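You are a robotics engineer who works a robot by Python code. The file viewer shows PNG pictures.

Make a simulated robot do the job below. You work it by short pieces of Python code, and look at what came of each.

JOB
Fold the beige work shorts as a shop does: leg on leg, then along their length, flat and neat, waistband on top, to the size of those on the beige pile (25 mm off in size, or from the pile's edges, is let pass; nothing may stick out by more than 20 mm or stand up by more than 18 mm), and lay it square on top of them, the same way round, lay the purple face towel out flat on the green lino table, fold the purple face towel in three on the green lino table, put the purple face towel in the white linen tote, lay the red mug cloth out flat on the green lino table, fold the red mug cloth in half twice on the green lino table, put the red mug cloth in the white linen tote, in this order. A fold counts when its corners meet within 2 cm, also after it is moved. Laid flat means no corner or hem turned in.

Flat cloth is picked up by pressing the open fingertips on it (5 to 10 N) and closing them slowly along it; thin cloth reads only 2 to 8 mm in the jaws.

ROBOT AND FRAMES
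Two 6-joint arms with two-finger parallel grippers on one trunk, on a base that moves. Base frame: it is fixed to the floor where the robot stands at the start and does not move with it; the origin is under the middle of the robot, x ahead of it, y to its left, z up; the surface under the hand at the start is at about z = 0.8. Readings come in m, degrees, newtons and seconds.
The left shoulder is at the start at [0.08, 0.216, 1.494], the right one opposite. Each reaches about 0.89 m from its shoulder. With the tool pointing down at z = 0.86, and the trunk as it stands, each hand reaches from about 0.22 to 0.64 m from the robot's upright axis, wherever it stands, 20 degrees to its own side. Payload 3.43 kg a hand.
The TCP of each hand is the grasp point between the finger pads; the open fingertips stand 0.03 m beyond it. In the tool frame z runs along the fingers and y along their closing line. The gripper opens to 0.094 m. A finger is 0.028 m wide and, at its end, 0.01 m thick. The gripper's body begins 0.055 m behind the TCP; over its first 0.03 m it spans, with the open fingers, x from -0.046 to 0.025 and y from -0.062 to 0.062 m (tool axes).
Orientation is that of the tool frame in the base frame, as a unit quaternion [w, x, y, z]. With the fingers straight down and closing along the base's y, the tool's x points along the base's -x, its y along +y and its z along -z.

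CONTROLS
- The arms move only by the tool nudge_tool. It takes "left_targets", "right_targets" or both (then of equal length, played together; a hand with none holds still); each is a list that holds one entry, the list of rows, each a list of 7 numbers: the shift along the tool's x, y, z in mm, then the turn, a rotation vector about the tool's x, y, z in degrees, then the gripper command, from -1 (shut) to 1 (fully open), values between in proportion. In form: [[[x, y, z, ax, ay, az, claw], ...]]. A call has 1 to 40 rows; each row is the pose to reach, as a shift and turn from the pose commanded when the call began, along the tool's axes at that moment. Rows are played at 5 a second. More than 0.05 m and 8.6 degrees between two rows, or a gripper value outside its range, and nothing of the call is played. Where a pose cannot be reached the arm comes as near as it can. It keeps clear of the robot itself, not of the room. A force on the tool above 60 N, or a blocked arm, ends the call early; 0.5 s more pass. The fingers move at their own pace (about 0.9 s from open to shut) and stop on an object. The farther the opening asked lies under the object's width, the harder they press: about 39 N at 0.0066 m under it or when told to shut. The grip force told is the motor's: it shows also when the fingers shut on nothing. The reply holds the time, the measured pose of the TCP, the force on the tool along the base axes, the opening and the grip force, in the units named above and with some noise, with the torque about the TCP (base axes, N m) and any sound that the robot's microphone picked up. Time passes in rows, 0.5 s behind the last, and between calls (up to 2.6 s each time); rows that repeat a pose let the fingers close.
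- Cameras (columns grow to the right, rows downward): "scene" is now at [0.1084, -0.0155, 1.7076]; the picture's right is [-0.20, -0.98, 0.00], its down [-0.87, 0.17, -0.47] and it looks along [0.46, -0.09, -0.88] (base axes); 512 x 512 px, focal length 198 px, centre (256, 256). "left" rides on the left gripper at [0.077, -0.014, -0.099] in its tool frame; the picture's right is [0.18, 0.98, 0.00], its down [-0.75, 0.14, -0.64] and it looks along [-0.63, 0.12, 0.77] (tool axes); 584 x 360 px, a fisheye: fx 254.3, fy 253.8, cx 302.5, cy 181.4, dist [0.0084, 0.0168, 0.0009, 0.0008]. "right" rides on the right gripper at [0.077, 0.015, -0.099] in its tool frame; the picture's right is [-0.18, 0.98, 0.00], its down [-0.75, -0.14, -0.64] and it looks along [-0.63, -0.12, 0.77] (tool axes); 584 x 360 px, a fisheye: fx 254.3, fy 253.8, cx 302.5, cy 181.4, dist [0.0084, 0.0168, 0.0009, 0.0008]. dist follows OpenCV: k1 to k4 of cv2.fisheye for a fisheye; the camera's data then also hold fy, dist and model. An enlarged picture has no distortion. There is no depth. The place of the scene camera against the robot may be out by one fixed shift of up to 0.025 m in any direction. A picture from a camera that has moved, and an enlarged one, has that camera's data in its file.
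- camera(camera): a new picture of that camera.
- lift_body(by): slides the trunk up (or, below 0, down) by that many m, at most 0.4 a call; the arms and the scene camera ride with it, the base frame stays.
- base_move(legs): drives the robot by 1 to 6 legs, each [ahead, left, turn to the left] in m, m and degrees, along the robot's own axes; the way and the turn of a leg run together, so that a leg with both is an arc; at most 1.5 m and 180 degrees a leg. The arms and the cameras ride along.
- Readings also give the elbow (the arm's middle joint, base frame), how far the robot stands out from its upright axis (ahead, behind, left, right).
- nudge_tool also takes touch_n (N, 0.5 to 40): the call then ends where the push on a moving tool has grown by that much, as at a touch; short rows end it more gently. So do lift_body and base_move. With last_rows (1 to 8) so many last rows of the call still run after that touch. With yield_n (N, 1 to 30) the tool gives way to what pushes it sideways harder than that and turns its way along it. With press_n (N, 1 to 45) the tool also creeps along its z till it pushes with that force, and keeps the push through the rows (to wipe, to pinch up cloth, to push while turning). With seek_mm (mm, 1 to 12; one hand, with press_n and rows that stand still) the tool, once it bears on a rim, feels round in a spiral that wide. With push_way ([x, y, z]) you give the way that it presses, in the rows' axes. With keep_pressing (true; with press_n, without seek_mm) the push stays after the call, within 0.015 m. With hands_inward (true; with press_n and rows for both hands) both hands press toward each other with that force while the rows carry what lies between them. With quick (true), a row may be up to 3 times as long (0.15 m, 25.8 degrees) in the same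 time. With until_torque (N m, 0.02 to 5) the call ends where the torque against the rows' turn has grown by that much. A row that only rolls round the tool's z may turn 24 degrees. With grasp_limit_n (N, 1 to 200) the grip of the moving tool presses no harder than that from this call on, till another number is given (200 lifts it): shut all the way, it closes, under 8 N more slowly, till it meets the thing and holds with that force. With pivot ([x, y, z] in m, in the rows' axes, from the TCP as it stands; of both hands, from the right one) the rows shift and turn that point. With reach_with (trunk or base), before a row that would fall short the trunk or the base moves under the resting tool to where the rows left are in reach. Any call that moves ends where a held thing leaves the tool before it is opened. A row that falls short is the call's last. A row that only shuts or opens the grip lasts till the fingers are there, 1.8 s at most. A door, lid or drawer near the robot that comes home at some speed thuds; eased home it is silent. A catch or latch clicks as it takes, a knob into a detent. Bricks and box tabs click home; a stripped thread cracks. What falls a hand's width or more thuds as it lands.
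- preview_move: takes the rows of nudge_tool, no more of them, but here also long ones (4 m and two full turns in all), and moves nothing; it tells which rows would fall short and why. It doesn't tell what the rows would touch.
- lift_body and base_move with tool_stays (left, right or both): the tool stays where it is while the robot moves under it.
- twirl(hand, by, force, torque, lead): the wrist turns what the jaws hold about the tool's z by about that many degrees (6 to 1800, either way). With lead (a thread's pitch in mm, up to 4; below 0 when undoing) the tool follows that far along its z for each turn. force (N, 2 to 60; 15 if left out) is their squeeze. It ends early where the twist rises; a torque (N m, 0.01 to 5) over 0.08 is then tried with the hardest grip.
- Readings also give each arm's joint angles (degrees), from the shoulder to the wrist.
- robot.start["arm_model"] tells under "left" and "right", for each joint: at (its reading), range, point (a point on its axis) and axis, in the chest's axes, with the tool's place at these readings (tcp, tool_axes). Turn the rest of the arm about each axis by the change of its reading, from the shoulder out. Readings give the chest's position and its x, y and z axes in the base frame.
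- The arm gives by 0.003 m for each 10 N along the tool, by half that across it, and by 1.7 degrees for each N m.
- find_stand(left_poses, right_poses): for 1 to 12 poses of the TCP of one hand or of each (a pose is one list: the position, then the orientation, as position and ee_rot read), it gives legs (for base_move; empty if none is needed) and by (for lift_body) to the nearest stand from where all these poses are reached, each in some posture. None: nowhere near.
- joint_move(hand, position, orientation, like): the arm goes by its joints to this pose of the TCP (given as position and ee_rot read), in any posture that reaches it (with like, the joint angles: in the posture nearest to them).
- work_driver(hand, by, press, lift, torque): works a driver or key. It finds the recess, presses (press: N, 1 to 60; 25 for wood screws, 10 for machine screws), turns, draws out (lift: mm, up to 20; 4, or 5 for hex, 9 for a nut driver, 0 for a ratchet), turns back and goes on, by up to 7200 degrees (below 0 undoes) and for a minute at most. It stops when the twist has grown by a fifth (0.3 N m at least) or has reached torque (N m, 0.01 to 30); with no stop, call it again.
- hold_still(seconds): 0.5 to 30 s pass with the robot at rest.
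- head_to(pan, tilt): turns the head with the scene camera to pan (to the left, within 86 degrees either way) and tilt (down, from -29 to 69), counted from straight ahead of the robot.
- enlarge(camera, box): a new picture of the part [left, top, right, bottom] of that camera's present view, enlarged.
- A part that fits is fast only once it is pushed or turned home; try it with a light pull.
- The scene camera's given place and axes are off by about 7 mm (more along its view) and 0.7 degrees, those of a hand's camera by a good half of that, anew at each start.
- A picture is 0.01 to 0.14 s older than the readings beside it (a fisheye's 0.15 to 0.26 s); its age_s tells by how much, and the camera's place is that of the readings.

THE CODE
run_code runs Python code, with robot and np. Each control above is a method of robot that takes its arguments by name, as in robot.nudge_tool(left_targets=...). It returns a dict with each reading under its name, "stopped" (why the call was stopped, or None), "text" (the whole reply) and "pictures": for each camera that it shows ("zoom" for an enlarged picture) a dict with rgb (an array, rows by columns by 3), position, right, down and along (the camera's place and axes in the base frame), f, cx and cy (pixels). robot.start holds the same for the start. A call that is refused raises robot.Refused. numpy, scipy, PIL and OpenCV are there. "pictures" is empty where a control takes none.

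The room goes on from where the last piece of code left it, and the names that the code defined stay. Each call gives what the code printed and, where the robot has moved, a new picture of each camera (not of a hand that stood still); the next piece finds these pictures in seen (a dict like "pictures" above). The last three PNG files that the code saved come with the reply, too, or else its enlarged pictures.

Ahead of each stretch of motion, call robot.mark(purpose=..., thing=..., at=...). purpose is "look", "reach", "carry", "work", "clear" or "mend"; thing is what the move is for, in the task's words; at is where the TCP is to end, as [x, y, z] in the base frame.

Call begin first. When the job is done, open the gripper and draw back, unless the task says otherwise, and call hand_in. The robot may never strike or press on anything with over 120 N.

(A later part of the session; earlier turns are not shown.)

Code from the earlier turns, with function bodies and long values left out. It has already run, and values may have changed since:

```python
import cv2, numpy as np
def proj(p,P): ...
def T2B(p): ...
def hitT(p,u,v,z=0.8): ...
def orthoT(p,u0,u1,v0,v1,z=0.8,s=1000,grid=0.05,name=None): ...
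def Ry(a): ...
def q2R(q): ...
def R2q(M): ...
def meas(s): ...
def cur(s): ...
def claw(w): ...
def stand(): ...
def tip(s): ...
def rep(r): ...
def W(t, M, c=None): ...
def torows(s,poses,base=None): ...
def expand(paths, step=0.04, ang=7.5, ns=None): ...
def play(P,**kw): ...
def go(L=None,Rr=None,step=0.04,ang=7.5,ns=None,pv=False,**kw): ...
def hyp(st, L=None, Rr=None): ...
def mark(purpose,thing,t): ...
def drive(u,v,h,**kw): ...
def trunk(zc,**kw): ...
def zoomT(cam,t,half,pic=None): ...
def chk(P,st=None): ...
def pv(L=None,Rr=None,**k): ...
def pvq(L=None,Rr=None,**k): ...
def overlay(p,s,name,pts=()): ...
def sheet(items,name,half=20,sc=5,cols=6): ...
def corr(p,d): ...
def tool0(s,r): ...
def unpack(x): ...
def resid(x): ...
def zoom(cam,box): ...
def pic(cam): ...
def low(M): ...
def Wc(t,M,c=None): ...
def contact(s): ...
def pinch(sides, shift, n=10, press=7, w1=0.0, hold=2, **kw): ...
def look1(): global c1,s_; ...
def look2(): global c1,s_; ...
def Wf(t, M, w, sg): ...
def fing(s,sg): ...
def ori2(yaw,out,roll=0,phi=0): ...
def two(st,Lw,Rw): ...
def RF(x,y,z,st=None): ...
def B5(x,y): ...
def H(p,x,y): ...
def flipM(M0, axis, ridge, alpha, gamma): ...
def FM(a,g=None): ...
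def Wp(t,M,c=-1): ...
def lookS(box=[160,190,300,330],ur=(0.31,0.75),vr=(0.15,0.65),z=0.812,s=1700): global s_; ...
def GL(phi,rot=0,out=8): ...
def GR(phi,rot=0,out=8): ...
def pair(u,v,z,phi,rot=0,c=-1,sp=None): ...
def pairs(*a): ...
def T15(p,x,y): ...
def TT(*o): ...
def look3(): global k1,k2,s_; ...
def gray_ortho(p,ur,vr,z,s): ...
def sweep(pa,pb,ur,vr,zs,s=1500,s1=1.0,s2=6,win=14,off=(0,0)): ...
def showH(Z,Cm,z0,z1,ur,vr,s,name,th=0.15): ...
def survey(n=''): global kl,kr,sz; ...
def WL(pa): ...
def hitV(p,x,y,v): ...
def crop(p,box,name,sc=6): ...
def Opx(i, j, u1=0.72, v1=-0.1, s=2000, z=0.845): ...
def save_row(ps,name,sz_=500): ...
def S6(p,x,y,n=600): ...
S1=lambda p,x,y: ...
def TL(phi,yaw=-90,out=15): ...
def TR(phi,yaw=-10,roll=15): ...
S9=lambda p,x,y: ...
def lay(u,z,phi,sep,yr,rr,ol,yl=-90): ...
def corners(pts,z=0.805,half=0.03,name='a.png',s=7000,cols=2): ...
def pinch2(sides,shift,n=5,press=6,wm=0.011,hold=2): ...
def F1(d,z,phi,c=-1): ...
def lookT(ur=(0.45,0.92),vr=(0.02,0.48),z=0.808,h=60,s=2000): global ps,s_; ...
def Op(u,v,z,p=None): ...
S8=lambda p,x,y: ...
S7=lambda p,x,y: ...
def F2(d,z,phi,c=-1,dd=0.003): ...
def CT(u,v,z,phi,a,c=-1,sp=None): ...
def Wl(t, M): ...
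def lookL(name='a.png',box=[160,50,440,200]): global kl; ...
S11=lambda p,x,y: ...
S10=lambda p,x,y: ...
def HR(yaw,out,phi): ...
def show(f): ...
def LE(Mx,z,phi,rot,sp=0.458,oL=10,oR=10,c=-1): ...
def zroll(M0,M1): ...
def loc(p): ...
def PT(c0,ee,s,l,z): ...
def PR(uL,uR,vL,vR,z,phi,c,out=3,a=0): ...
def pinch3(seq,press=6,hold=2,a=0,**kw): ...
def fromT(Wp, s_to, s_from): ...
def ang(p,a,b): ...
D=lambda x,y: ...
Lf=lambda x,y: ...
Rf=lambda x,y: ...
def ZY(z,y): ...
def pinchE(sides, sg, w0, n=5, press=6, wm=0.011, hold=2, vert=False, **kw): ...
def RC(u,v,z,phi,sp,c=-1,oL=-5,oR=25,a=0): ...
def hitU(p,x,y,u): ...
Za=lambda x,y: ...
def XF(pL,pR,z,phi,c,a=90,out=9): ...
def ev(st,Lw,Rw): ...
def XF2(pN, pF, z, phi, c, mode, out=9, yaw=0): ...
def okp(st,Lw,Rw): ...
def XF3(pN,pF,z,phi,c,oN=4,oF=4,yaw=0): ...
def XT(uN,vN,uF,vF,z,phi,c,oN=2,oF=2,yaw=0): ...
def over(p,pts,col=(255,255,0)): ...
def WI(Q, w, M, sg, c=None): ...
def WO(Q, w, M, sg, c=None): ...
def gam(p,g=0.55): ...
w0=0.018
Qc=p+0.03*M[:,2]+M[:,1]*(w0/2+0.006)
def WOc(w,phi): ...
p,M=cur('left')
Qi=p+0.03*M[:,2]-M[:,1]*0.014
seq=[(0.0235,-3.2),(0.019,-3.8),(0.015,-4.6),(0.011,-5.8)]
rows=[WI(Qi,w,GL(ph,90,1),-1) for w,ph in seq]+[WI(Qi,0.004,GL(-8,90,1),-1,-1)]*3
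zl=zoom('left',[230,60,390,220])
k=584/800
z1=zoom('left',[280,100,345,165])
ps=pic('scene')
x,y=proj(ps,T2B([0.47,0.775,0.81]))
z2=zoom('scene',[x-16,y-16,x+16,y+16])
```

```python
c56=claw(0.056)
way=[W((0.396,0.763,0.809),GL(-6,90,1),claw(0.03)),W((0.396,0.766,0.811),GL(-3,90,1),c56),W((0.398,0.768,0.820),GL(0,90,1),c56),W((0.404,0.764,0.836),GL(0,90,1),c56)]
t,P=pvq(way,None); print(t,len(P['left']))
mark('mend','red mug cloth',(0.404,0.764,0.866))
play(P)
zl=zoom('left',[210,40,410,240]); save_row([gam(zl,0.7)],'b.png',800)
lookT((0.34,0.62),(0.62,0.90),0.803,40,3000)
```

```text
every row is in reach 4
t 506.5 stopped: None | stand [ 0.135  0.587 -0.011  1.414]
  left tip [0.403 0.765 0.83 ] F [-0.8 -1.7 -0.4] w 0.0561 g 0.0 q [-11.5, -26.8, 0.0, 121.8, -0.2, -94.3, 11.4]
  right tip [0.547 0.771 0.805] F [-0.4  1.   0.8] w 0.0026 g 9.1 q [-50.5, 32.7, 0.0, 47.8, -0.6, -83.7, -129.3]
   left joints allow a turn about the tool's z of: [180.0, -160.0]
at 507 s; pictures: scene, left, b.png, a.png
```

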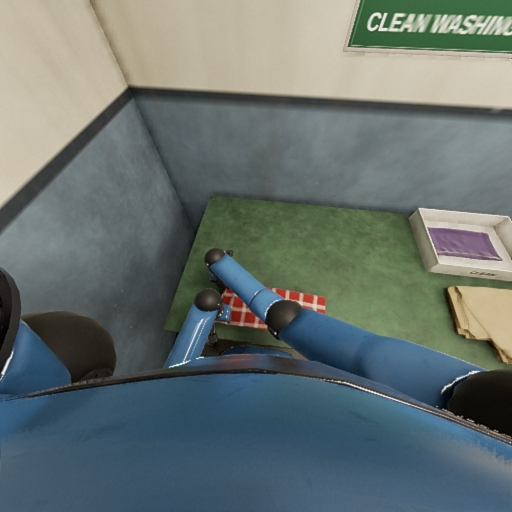

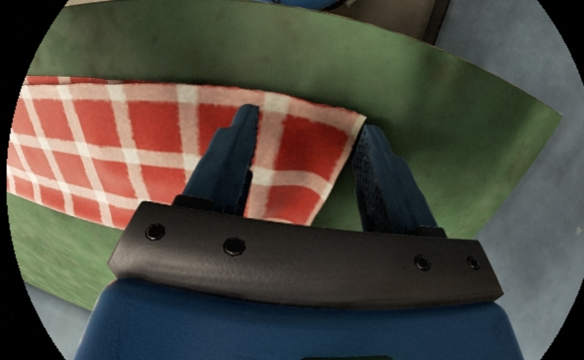

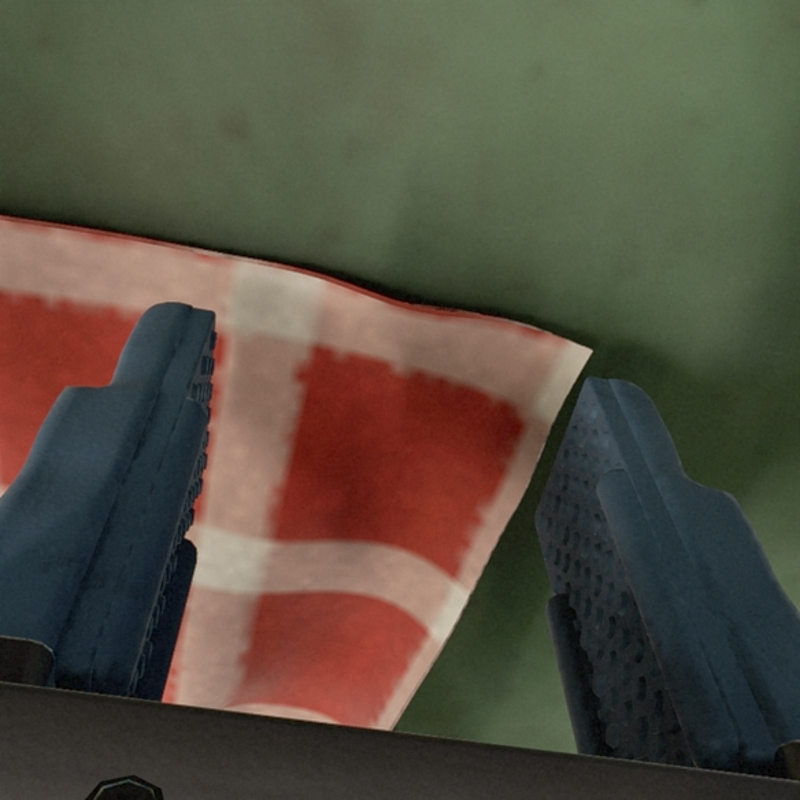

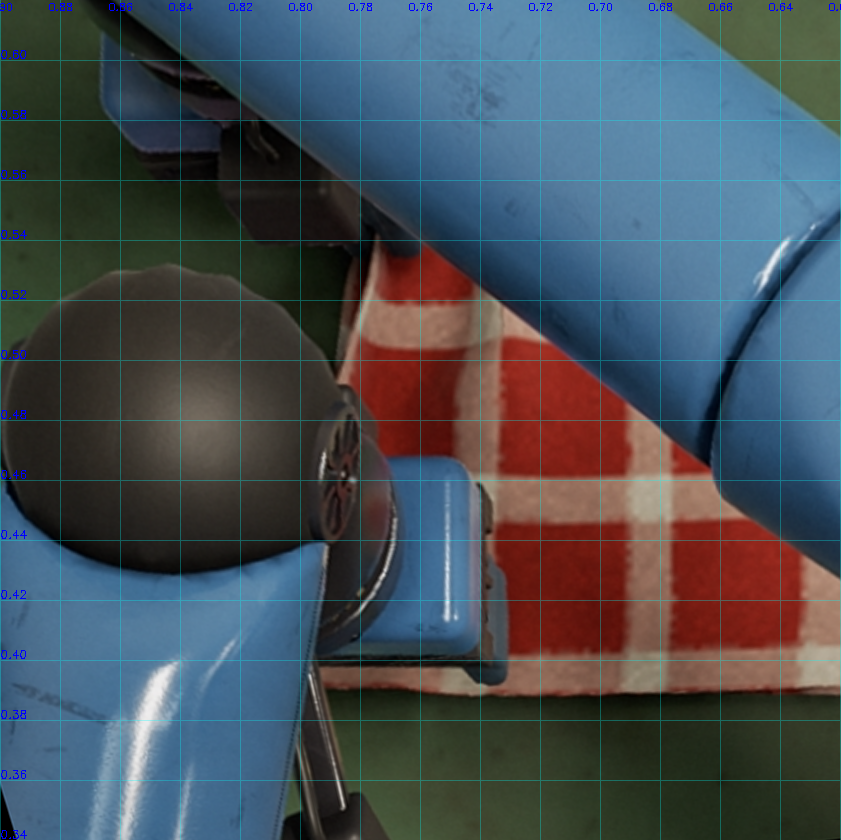

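```python
k=584/800
for x,y in ((592,350),(545,440),(470,595),(400,303),(235,262),(320,282)): print(hitT(zl,x*k,y*k,0.8035))
z1=zoom('left',[310,95,375,160]); save_row([gam(z1,0.5)],'b.png',800)
```

```text
[0.394 0.803 0.803]
[0.414 0.8   0.803]
[0.457 0.796 0.803]
[0.392 0.766 0.803]
[0.39  0.736 0.803]
[0.391 0.751 0.803]
at 507 s; pictures: b.png
```

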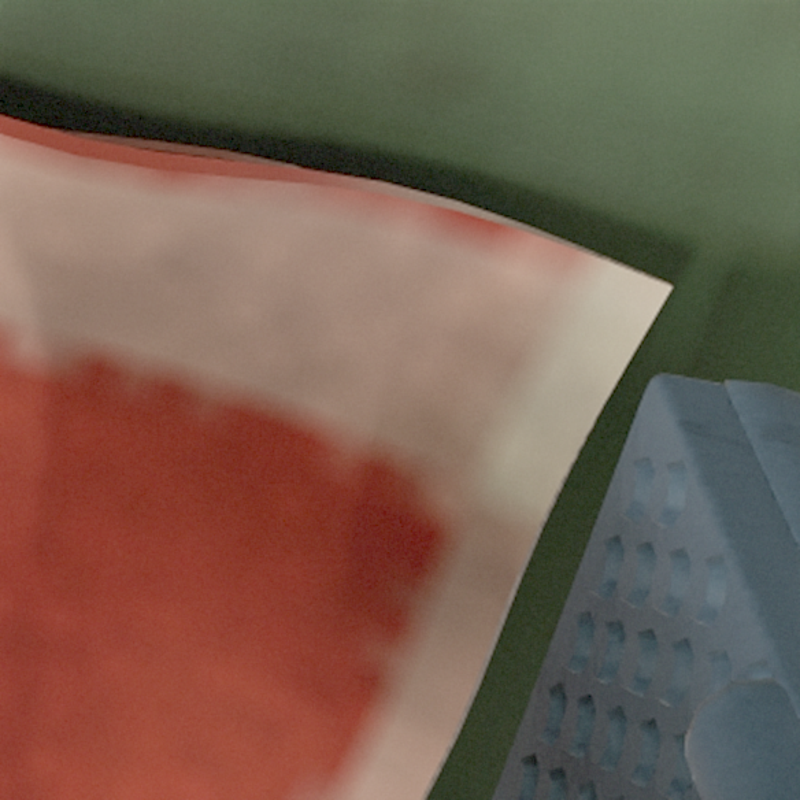

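```python
c52=claw(0.052); M0=GL(-0.5,90,0)
way=[W((0.405,0.7565,0.814),M0,c52),W((0.405,0.7565,0.808),M0,c52),W((0.405,0.7565,0.799),M0,c52)]
t,P=pvq(way,None,step=[0.02,0.02,0.0045]); print(t,len(P['left']))
mark('mend','red mug cloth',(0.405,0.7565,0.833))
play(P,touch_n=6)
print(fing('left',1),fing('left',-1))
zl0=zoom('left',[220,50,400,230])
p,M=cur('left'); Qi=p+0.03*M[:,2]-M[:,1]*0.026
ws=np.linspace(0.052,0.011,8)[1:]
rows=[WI(Qi,0.052,M0,-1)]+[WI(Qi,w,GL(-np.degrees(0.0006/(w+0.005)),90,0),-1) for w in ws]+[WI(Qi,0.005,GL(-3,90,0),-1,-1)]*3
mark('mend','red mug cloth',rows[-1][0])
play({'left':rows},press_n=8,push_way=[float(x) for x in M.T@np.array([0,0,-1.])])
zl=zoom('left',[220,50,400,230]); save_row([gam(zl0,0.7),gam(zl,0.6)],'b.png',750)
lookT((0.34,0.62),(0.62,0.90),0.803,40,3000)
```

```text
every row is in reach 4
t 508.6 stopped: stopped in row 4 (left hand): the force on the tool changed by as much as was asked; the commanded pose now lies on the row's line, as far along as the tool got | stand [ 0.135  0.587 -0.011  1.414]
  left tip [0.406 0.757 0.803] F [-1.8 -0.4  0.8] w 0.0521 g 0.1 q [-13.4, -25.4, 0.0, 116.1, -0.1, -90.7, 13.4]
  right tip [0.547 0.771 0.805] F [-0.1  0.5  0.3] w 0.0026 g 9.6 q [-50.5, 32.7, 0.0, 47.7, -0.6, -83.7, -129.3]
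   left joints allow a turn about the tool's z of: [180.0, -160.0] / stopped in row 4 (left hand): the force on the tool changed by as much as was asked; the commanded pose now lies on the row's line, as far along as the tool got
[0.405 0.783 0.803] [0.405 0.731 0.803]
t 511.1 stopped: None | stand [ 0.134  0.587 -0.011  1.414]
  left tip [0.406 0.734 0.806] F [0.2 1.1 9.4] w 0.0063 g 19.1 q [-16.4, -24.9, 0.0, 116.3, 2.8, -90.5, 16.6]
  right tip [0.547 0.771 0.805] F [-0.8  0.5  0.8] w 0.0026 g 10.0 q [-50.5, 32.7, 0.0, 47.7, -0.6, -83.7, -129.3]
   left joints allow a turn about the tool's z of: [180.0, -150.0]
at 511 s; pictures: scene, left, b.png, a.png
```

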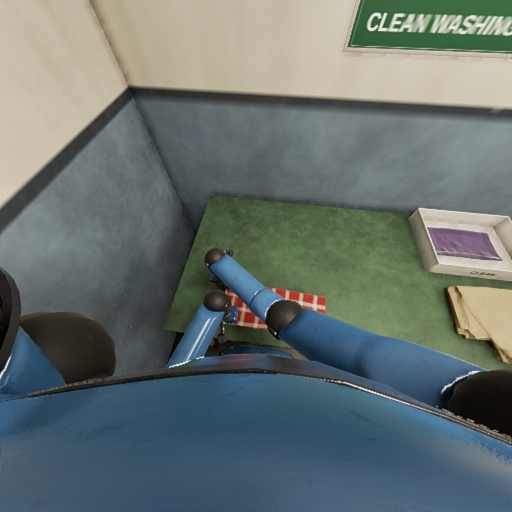

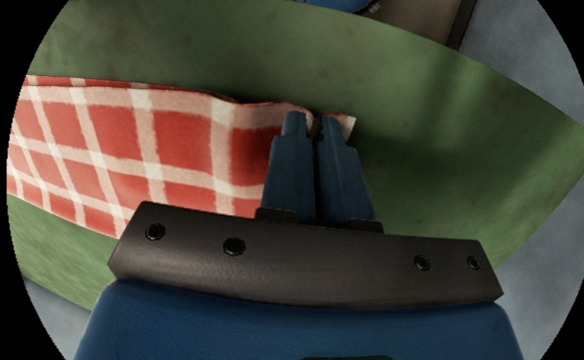

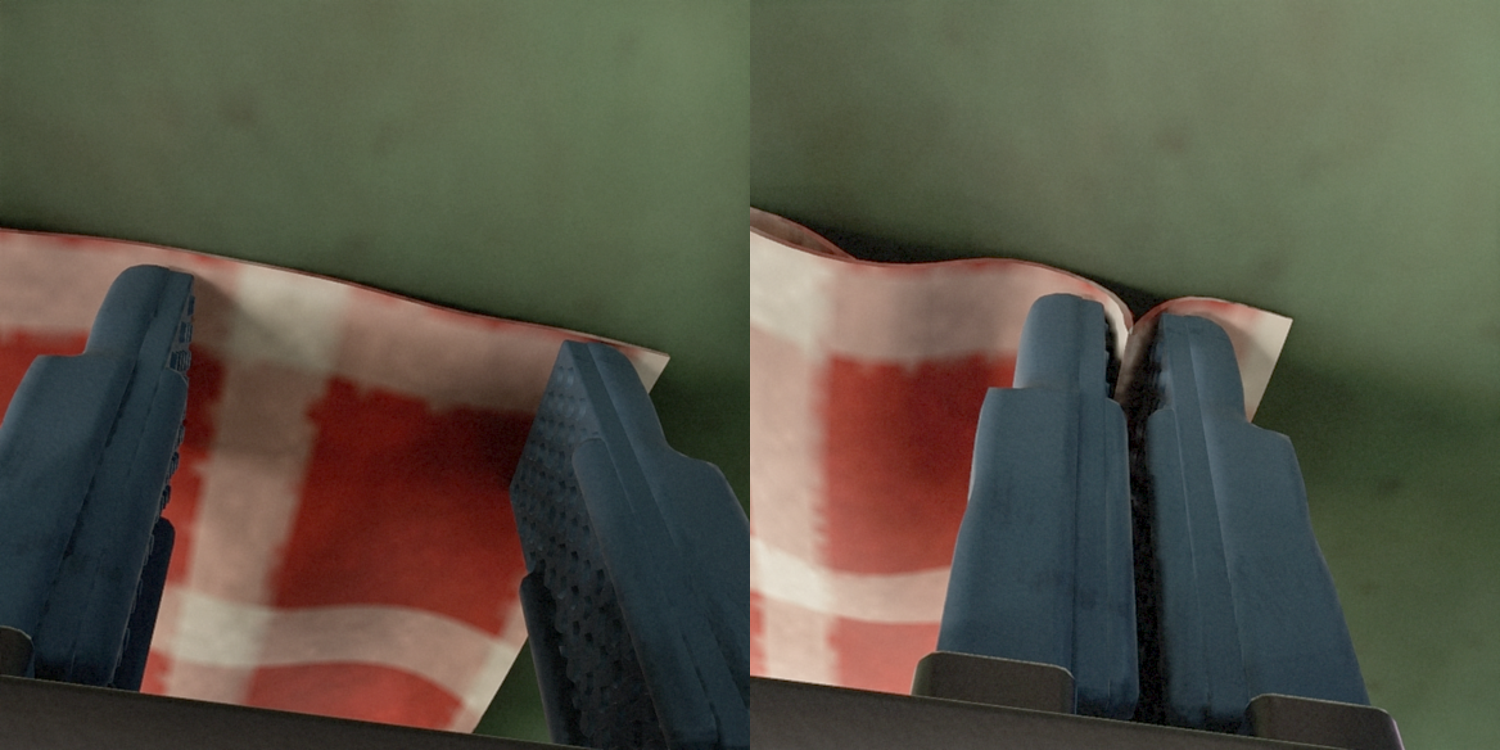

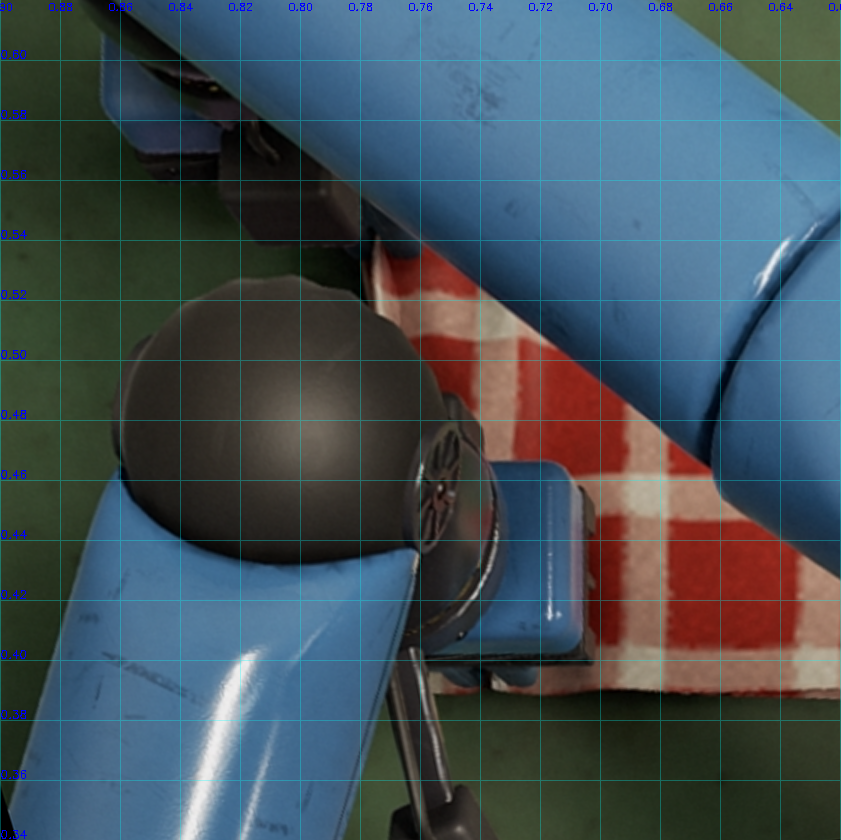

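```python
mark('work','red mug cloth',(0.406,0.734,0.902))
trunk(1.48)
zl=zoom('left',[180,20,440,280]); zr=zoom('right',[180,20,440,280]); save_row([gam(zl,0.7),gam(zr,0.7)],'b.png',700)
lookT((0.30,0.70),(0.25,0.90),0.803,90,1600)
```

```text
t 512.5 stopped: None | stand [ 0.135  0.587 -0.011  1.48 ]
  left tip [0.406 0.734 0.868] F [ 0.2  1.6 -0.1] w 0.0036 g 9.2 q [-16.2, -24.8, 0.0, 115.5, 3.0, -89.9, 16.3]
  right tip [0.547 0.771 0.87 ] F [-1.2 -0.9  0.5] w 0.0026 g 9.6 q [-50.5, 32.7, 0.0, 47.5, -0.6, -83.5, -129.3]
at 513 s; pictures: scene, right, left, b.png, a.png
```

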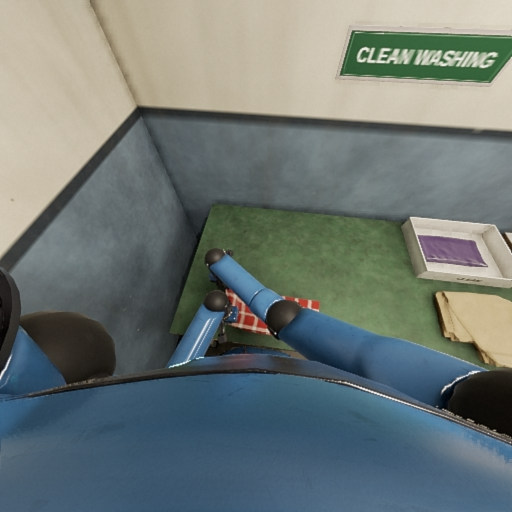

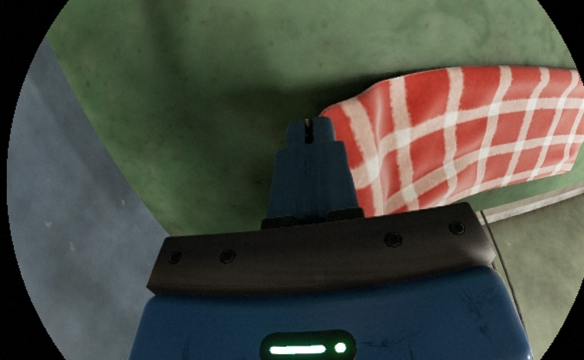

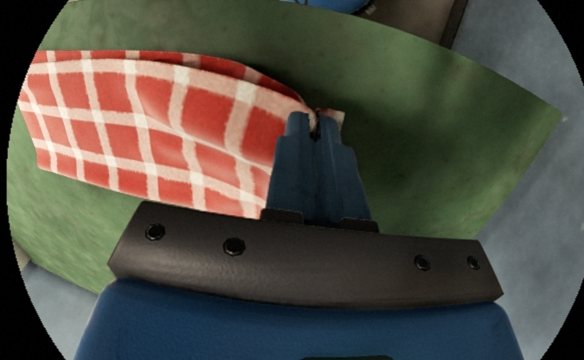

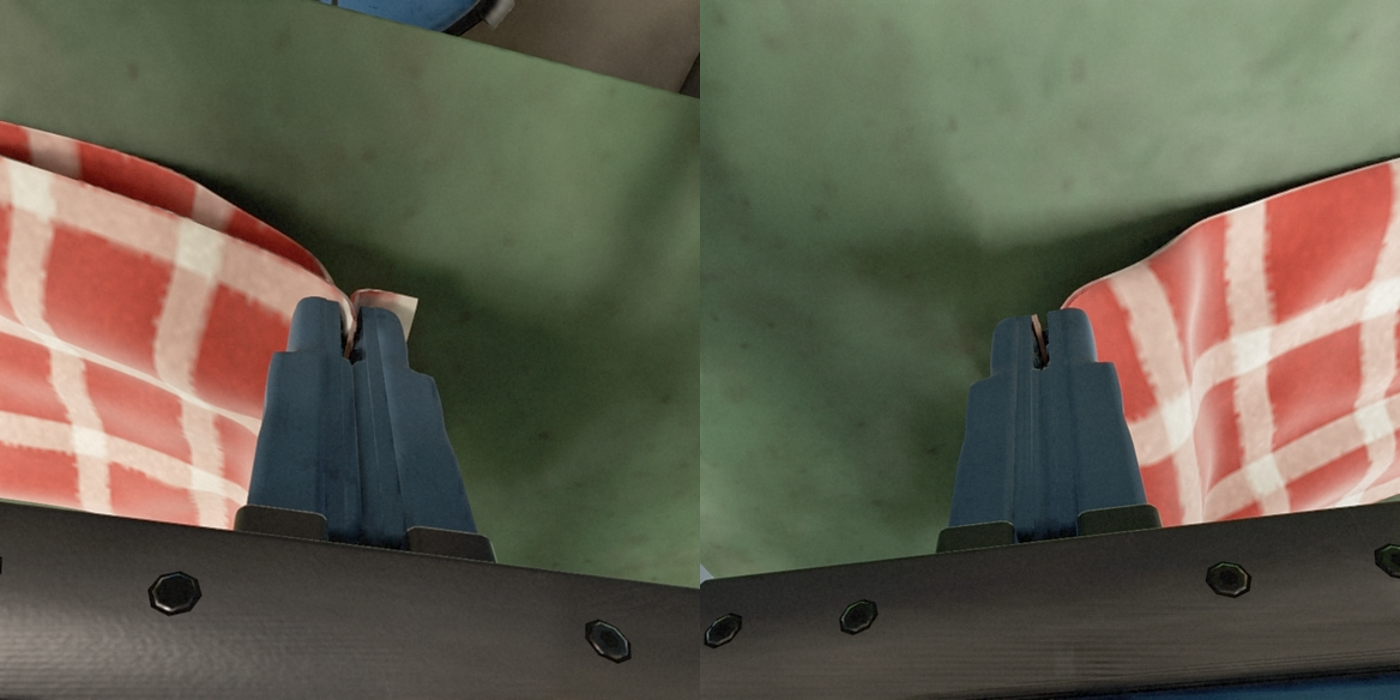

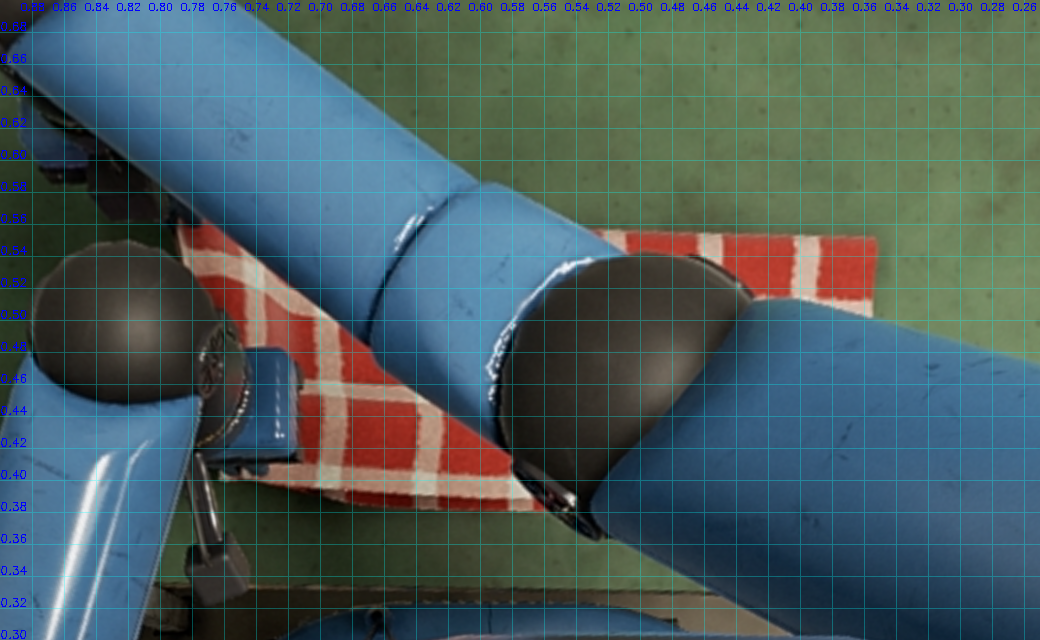

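```python
z1=zoom('left',[285,90,355,160]); z2=zoom('left',[130,30,330,190])
save_row([gam(z1,0.55),gam(z2,0.8)],'b.png',800)
```

```text
at 513 s; pictures: b.png
```

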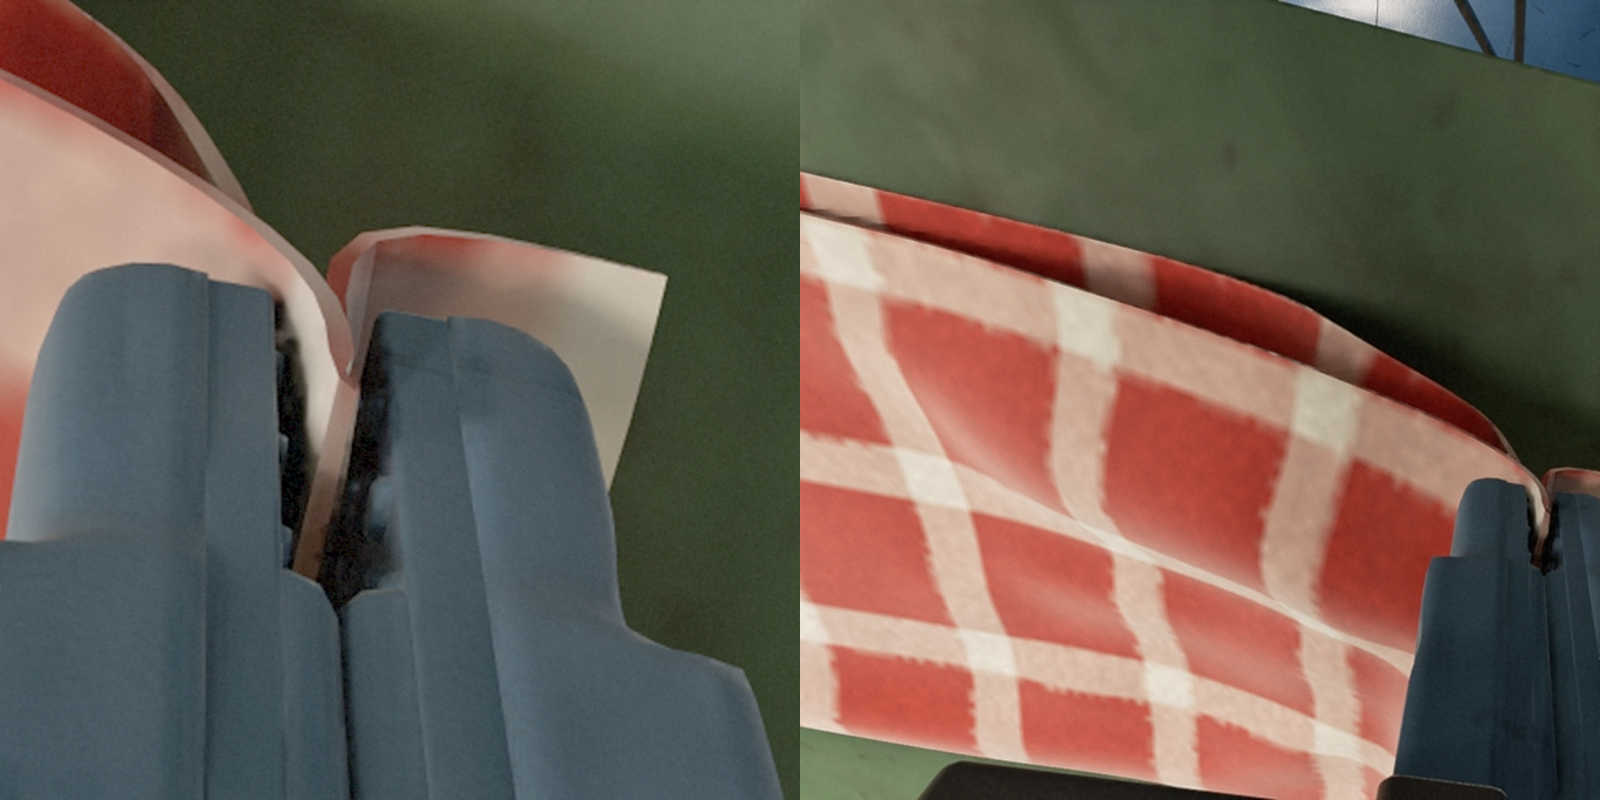

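```python
ps=pic('scene'); x,y=proj(ps,T2B([0.395,0.68,0.83])); z3=zoom('scene',[x-20,y-20,x+20,y+20])
z2=zoom('left',[200,50,330,150])
save_row([gam(z2,0.7),gam(z3,0.7)],'b.png',800)
```

```text
at 513 s; pictures: b.png
```

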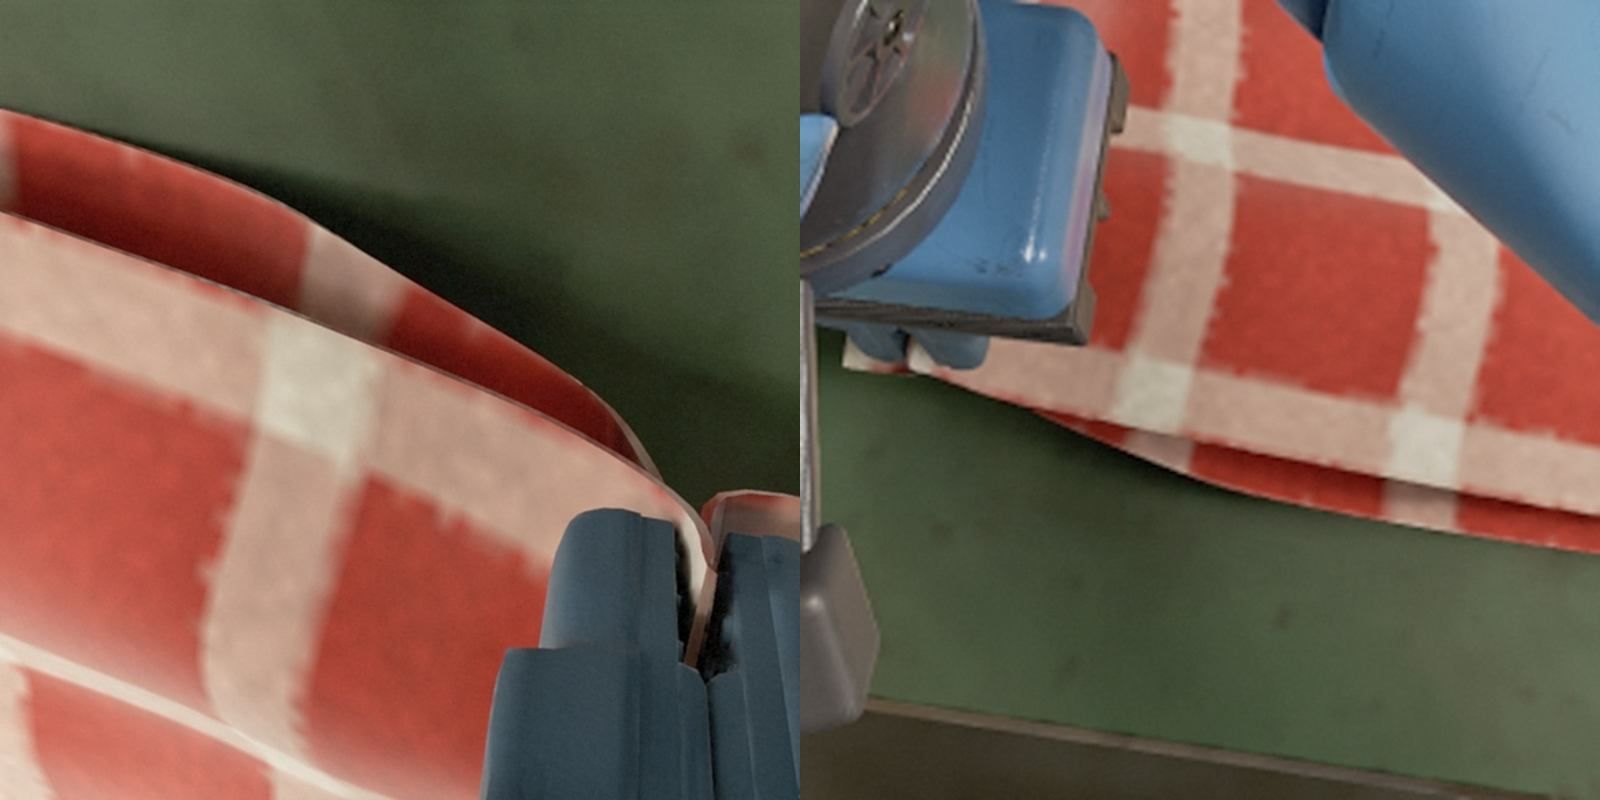

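```python
for nm,a,b in (('top s2 far side',(272,303),(1188,436)),('top s2 jaw side',(385,348),(1116,424)),('bot s2 far side',(312,222),(1190,477)),('bot s2 jaw side',(412,283),(1122,452))):
    print(nm,TT(S6(z2,*a,800),S6(z3,b[0]-800,b[1],800)))
print(tip('left'))
```

```text
top s2 far side (array([0.39 , 0.683, 0.833]), [[-1.9, -5.2], [-0.6, -2.2]])
top s2 jaw side (array([0.389, 0.697, 0.842]), [[-2.7, -6.2], [-1.1, -2.6]])
bot s2 far side (array([0.385, 0.683, 0.815]), [[-1.8, -7.0], [-0.6, -3.2]])
bot s2 jaw side (array([0.386, 0.697, 0.825]), [[-2.4, -6.9], [-1.0, -3.1]])
[0.406 0.734 0.868]
at 513 s; pictures: none, as the robot has not moved
```

```python
def XW(pN,pF,phi,oN=2,oF=1,c=-1,phF=None):
    return W(np.array(pN),GL(phi,90,oN),c),W(np.array(pF),GR(phi if phF is None else phF,90,oF),c)
way=[XW((0.405,0.765,0.895),(0.548,0.790,0.915),-1,1,1),XW((0.404,0.81,0.935),(0.548,0.827,0.963),3,4,-1),XW((0.404,0.863,0.968),(0.548,0.873,1.0),6,6,-2)]
t,P=pvq([w[0] for w in way],[w[1] for w in way],step=0.025); print(t,len(P['left'])); chk(P)
if t.startswith('every'):
    mark('work','red mug cloth',(0.404,0.863,0.998))
    play(P)
    lookT((0.30,0.70),(0.40,0.98),0.803,90,1600)
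```

```text
every row is in reach 8
0 [-13. -26. 119.   2. -92.  13.] 0.0 [ -51.   32.   52.   -0.  -87. -129.] 0.0 clear 0.005 elb 1.14 1.19
1 [-10. -27. 122.   1. -94.  10.] 0.0 [ -51.   32.   57.    0.  -90. -129.] 0.0 clear 0.011 elb 1.14 1.19
2 [ -7. -28. 125.  -1. -95.   7.] 0.0 [ -52.   33.   59.    0.  -91. -128.] 0.0 clear 0.014 elb 1.14 1.20
3 [ -5. -29. 127.  -2. -96.   4.] 0.0 [ -53.   33.   61.    1.  -92. -127.] 0.0 clear 0.018 elb 1.14 1.20
4 [ -2. -29. 130.  -3. -97.   1.] 0.0 [ -53.   34.   62.    1.  -93. -126.] 0.0 clear 0.022 elb 1.15 1.20
5 [  3. -30. 132.  -4. -98.  -4.] 0.0 [ -54.   36.   62.    1.  -93. -126.] 0.0 clear 0.026 elb 1.15 1.21
6 [  8. -30. 134.  -4. -98.  -9.] 0.0 [ -55.   37.   60.    2.  -93. -125.] 0.0 clear 0.030 elb 1.15 1.21
7 [ 12. -30. 136.  -5. -99. -14.] 0.0 [ -56.   39.   59.    2.  -92. -124.] 0.0 clear 0.034 elb 1.15 1.22
t 515.1 stopped: None | stand [ 0.135  0.587 -0.011  1.48 ]
  left tip [0.404 0.863 0.969] F [-0.7 -2.9 -2. ] w 0.0036 g 8.4 q [12.6, -29.5, 0.0, 136.1, -4.5, -99.4, -13.9]
  right tip [0.547 0.873 1.001] F [0.1 0.6 0.9] w 0.0026 g 10.3 q [-55.7, 39.1, 0.0, 59.8, 1.9, -92.7, -124.0]
   left joints allow a turn about the tool's z of: [150.0, -180.0] / right joints allow a turn about the tool's z of: [290.0, -40.0]
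at 515 s; pictures: scene, right, left, a.png
```

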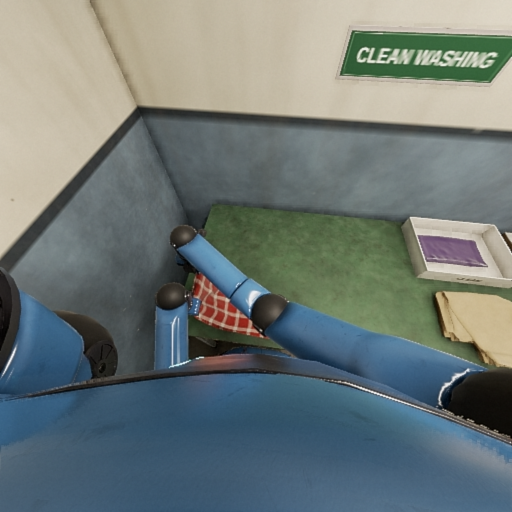

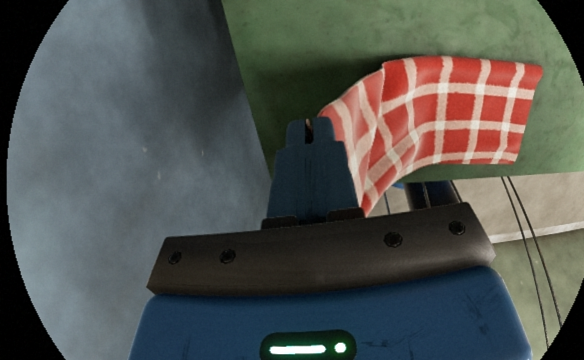

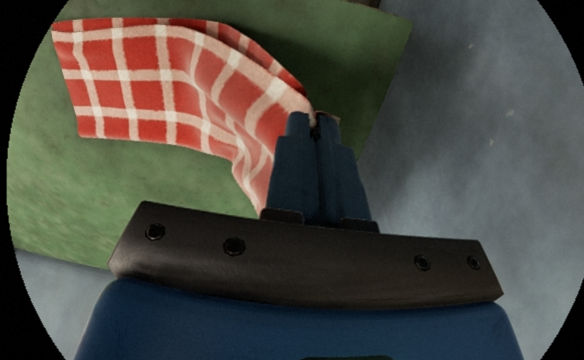

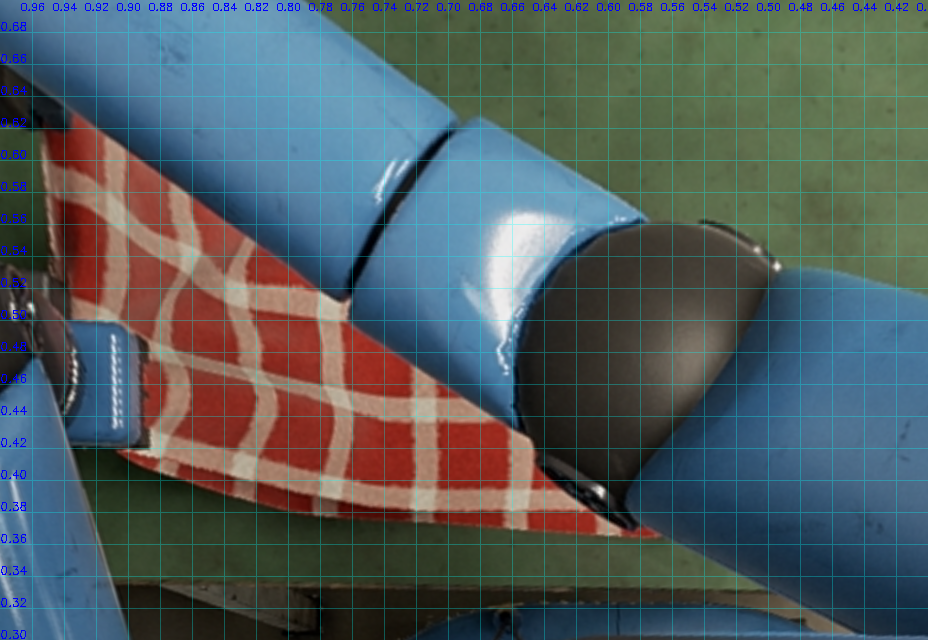

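```python
zl=zoom('left',[30,0,250,200]); zr=zoom('right',[370,20,560,200])
orthoT(zl,0.33,0.61,0.52,0.86,0.803,s=2600,grid=0.02,name='a.png')
orthoT(zr,0.33,0.61,0.52,0.86,0.803,s=2600,grid=0.02,name='b.png')
z1=zoom('left',[180,0,360,180]); save_row([gam(z1,0.7)],'c.png',800)
```

```text
at 515 s; pictures: a.png, b.png, c.png
```

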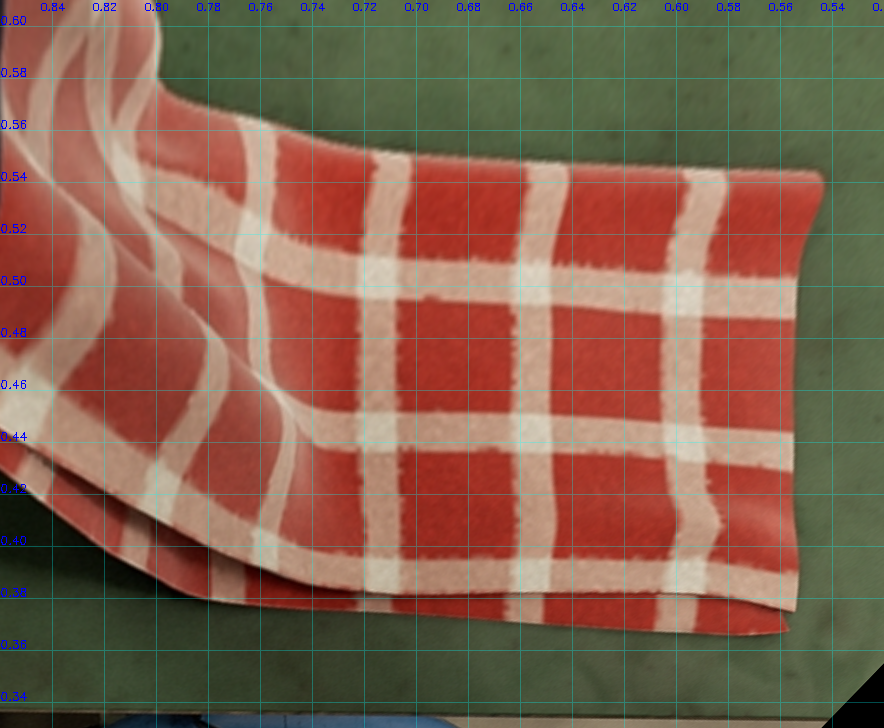

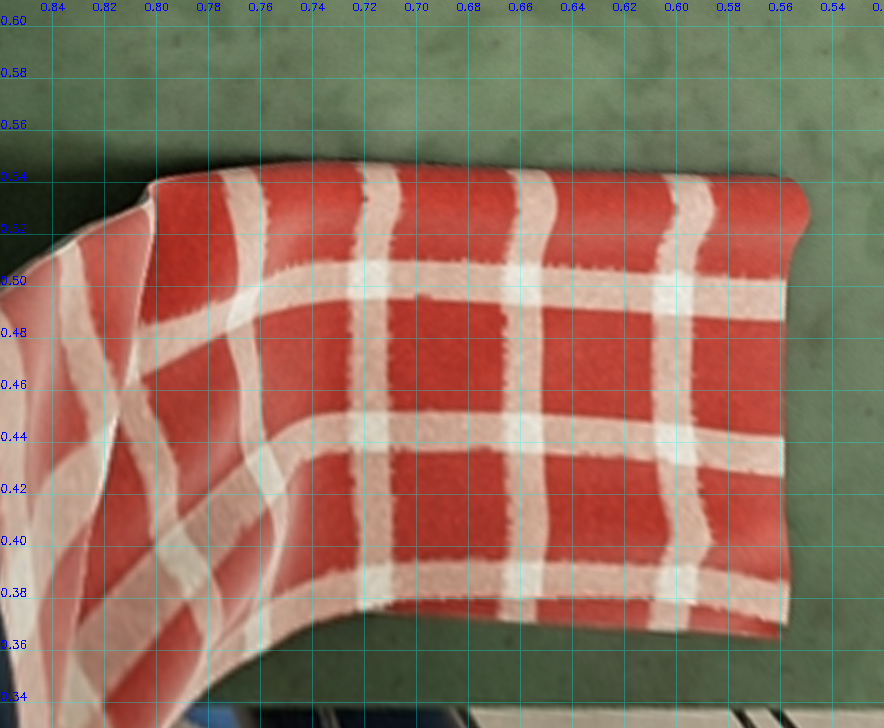

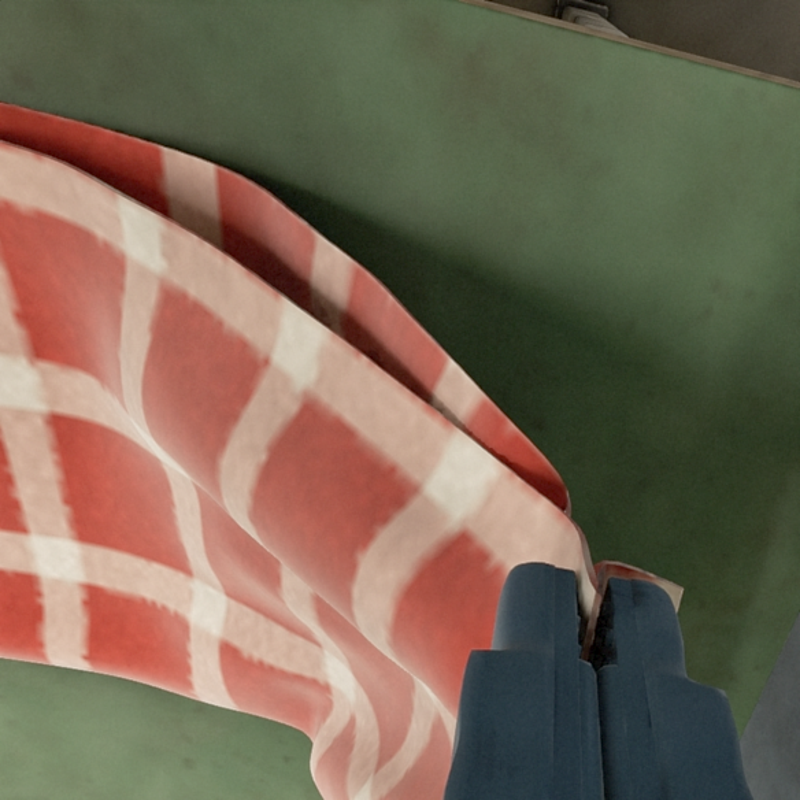

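```python
way=[XW((0.401,0.82,0.969),(0.545,0.822,1.004),9,8,-3),XW((0.397,0.765,0.965),(0.541,0.76,1.0),11,10,-3),XW((0.393,0.715,0.945),(0.537,0.70,0.975),11,10,-3),XW((0.390,0.675,0.905),(0.534,0.653,0.928),8,7,-1)]
t,P=pvq([w[0] for w in way],[w[1] for w in way],step=0.028); print(t,len(P['left'])); chk(P)
if t.startswith('every'):
    mark('work','red mug cloth',(0.390,0.675,0.935))
    play(P)
    zl=zoom('left',[130,0,490,230]); zr=zoom('right',[110,0,470,230]); save_row([zl,zr],'c.png',750)
```

```text
every row is in reach 11
0 [  3. -31. 137.  -7. -98.  -5.] 0.0 [ -54.   34.   69.    2.  -95. -125.] 0.0 clear 0.034 elb 1.15 1.20
1 [ -7. -32. 137. -10. -98.   4.] 0.0 [ -52.   29.   78.    3.  -98. -127.] 0.0 clear 0.033 elb 1.15 1.18
2 [-15. -32. 137. -12. -98.  12.] 0.0 [ -51.   26.   83.    4.  -99. -128.] 0.0 clear 0.034 elb 1.15 1.17
3 [-23. -32. 136. -13. -99.  19.] 0.0 [ -49.   22.   87.    4. -100. -129.] 0.0 clear 0.034 elb 1.15 1.16
4 [ -30.  -31.  135.  -15. -101.   26.] 0.0 [ -48.   20.   91.    5. -101. -131.] 0.0 clear 0.033 elb 1.15 1.15
5 [ -35.  -29.  133.  -15. -101.   31.] 0.0 [ -46.   17.   94.    6. -101. -132.] 0.0 clear 0.033 elb 1.15 1.14
6 [ -40.  -28.  131.  -15. -102.   35.] 0.0 [ -44.   14.   96.    6. -100. -134.] 0.0 clear 0.031 elb 1.14 1.14
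7 [ -44.  -26.  129.  -15. -102.   39.] 0.0 [ -42.   12.   98.    6. -100. -136.] 0.0 clear 0.030 elb 1.14 1.13
8 [ -45.  -25.  126.  -14. -101.   42.] 0.0 [ -41.   10.   97.    6.  -99. -137.] 0.0 clear 0.028 elb 1.14 1.13
9 [ -46.  -24.  123.  -12. -100.   44.] 0.0 [ -40.    9.   96.    6.  -98. -139.] 0.0 clear 0.026 elb 1.13 1.13
10 [-47. -22. 120. -11. -99.  45.] 0.0 [ -38.    8.   95.    6.  -97. -141.] 0.0 clear 0.024 elb 1.13 1.13
t 518.1 stopped: None | stand [ 0.135  0.587 -0.011  1.48 ]
  left tip [0.389 0.674 0.906] F [-0.3 -1.7  1.1] w 0.0036 g 9.1 q [-47.8, -22.2, 0.0, 120.0, -10.7, -98.9, 45.6]
  right tip [0.533 0.652 0.929] F [-0.1  1.5  0.6] w 0.0026 g 9.6 q [-38.4, 7.2, 0.0, 95.9, 5.6, -97.1, -140.5]
   left joints allow a turn about the tool's z of: [210.0, -120.0] / right joints allow a turn about the tool's z of: [310.0, -30.0]
at 518 s; pictures: scene, right, left, c.png
```

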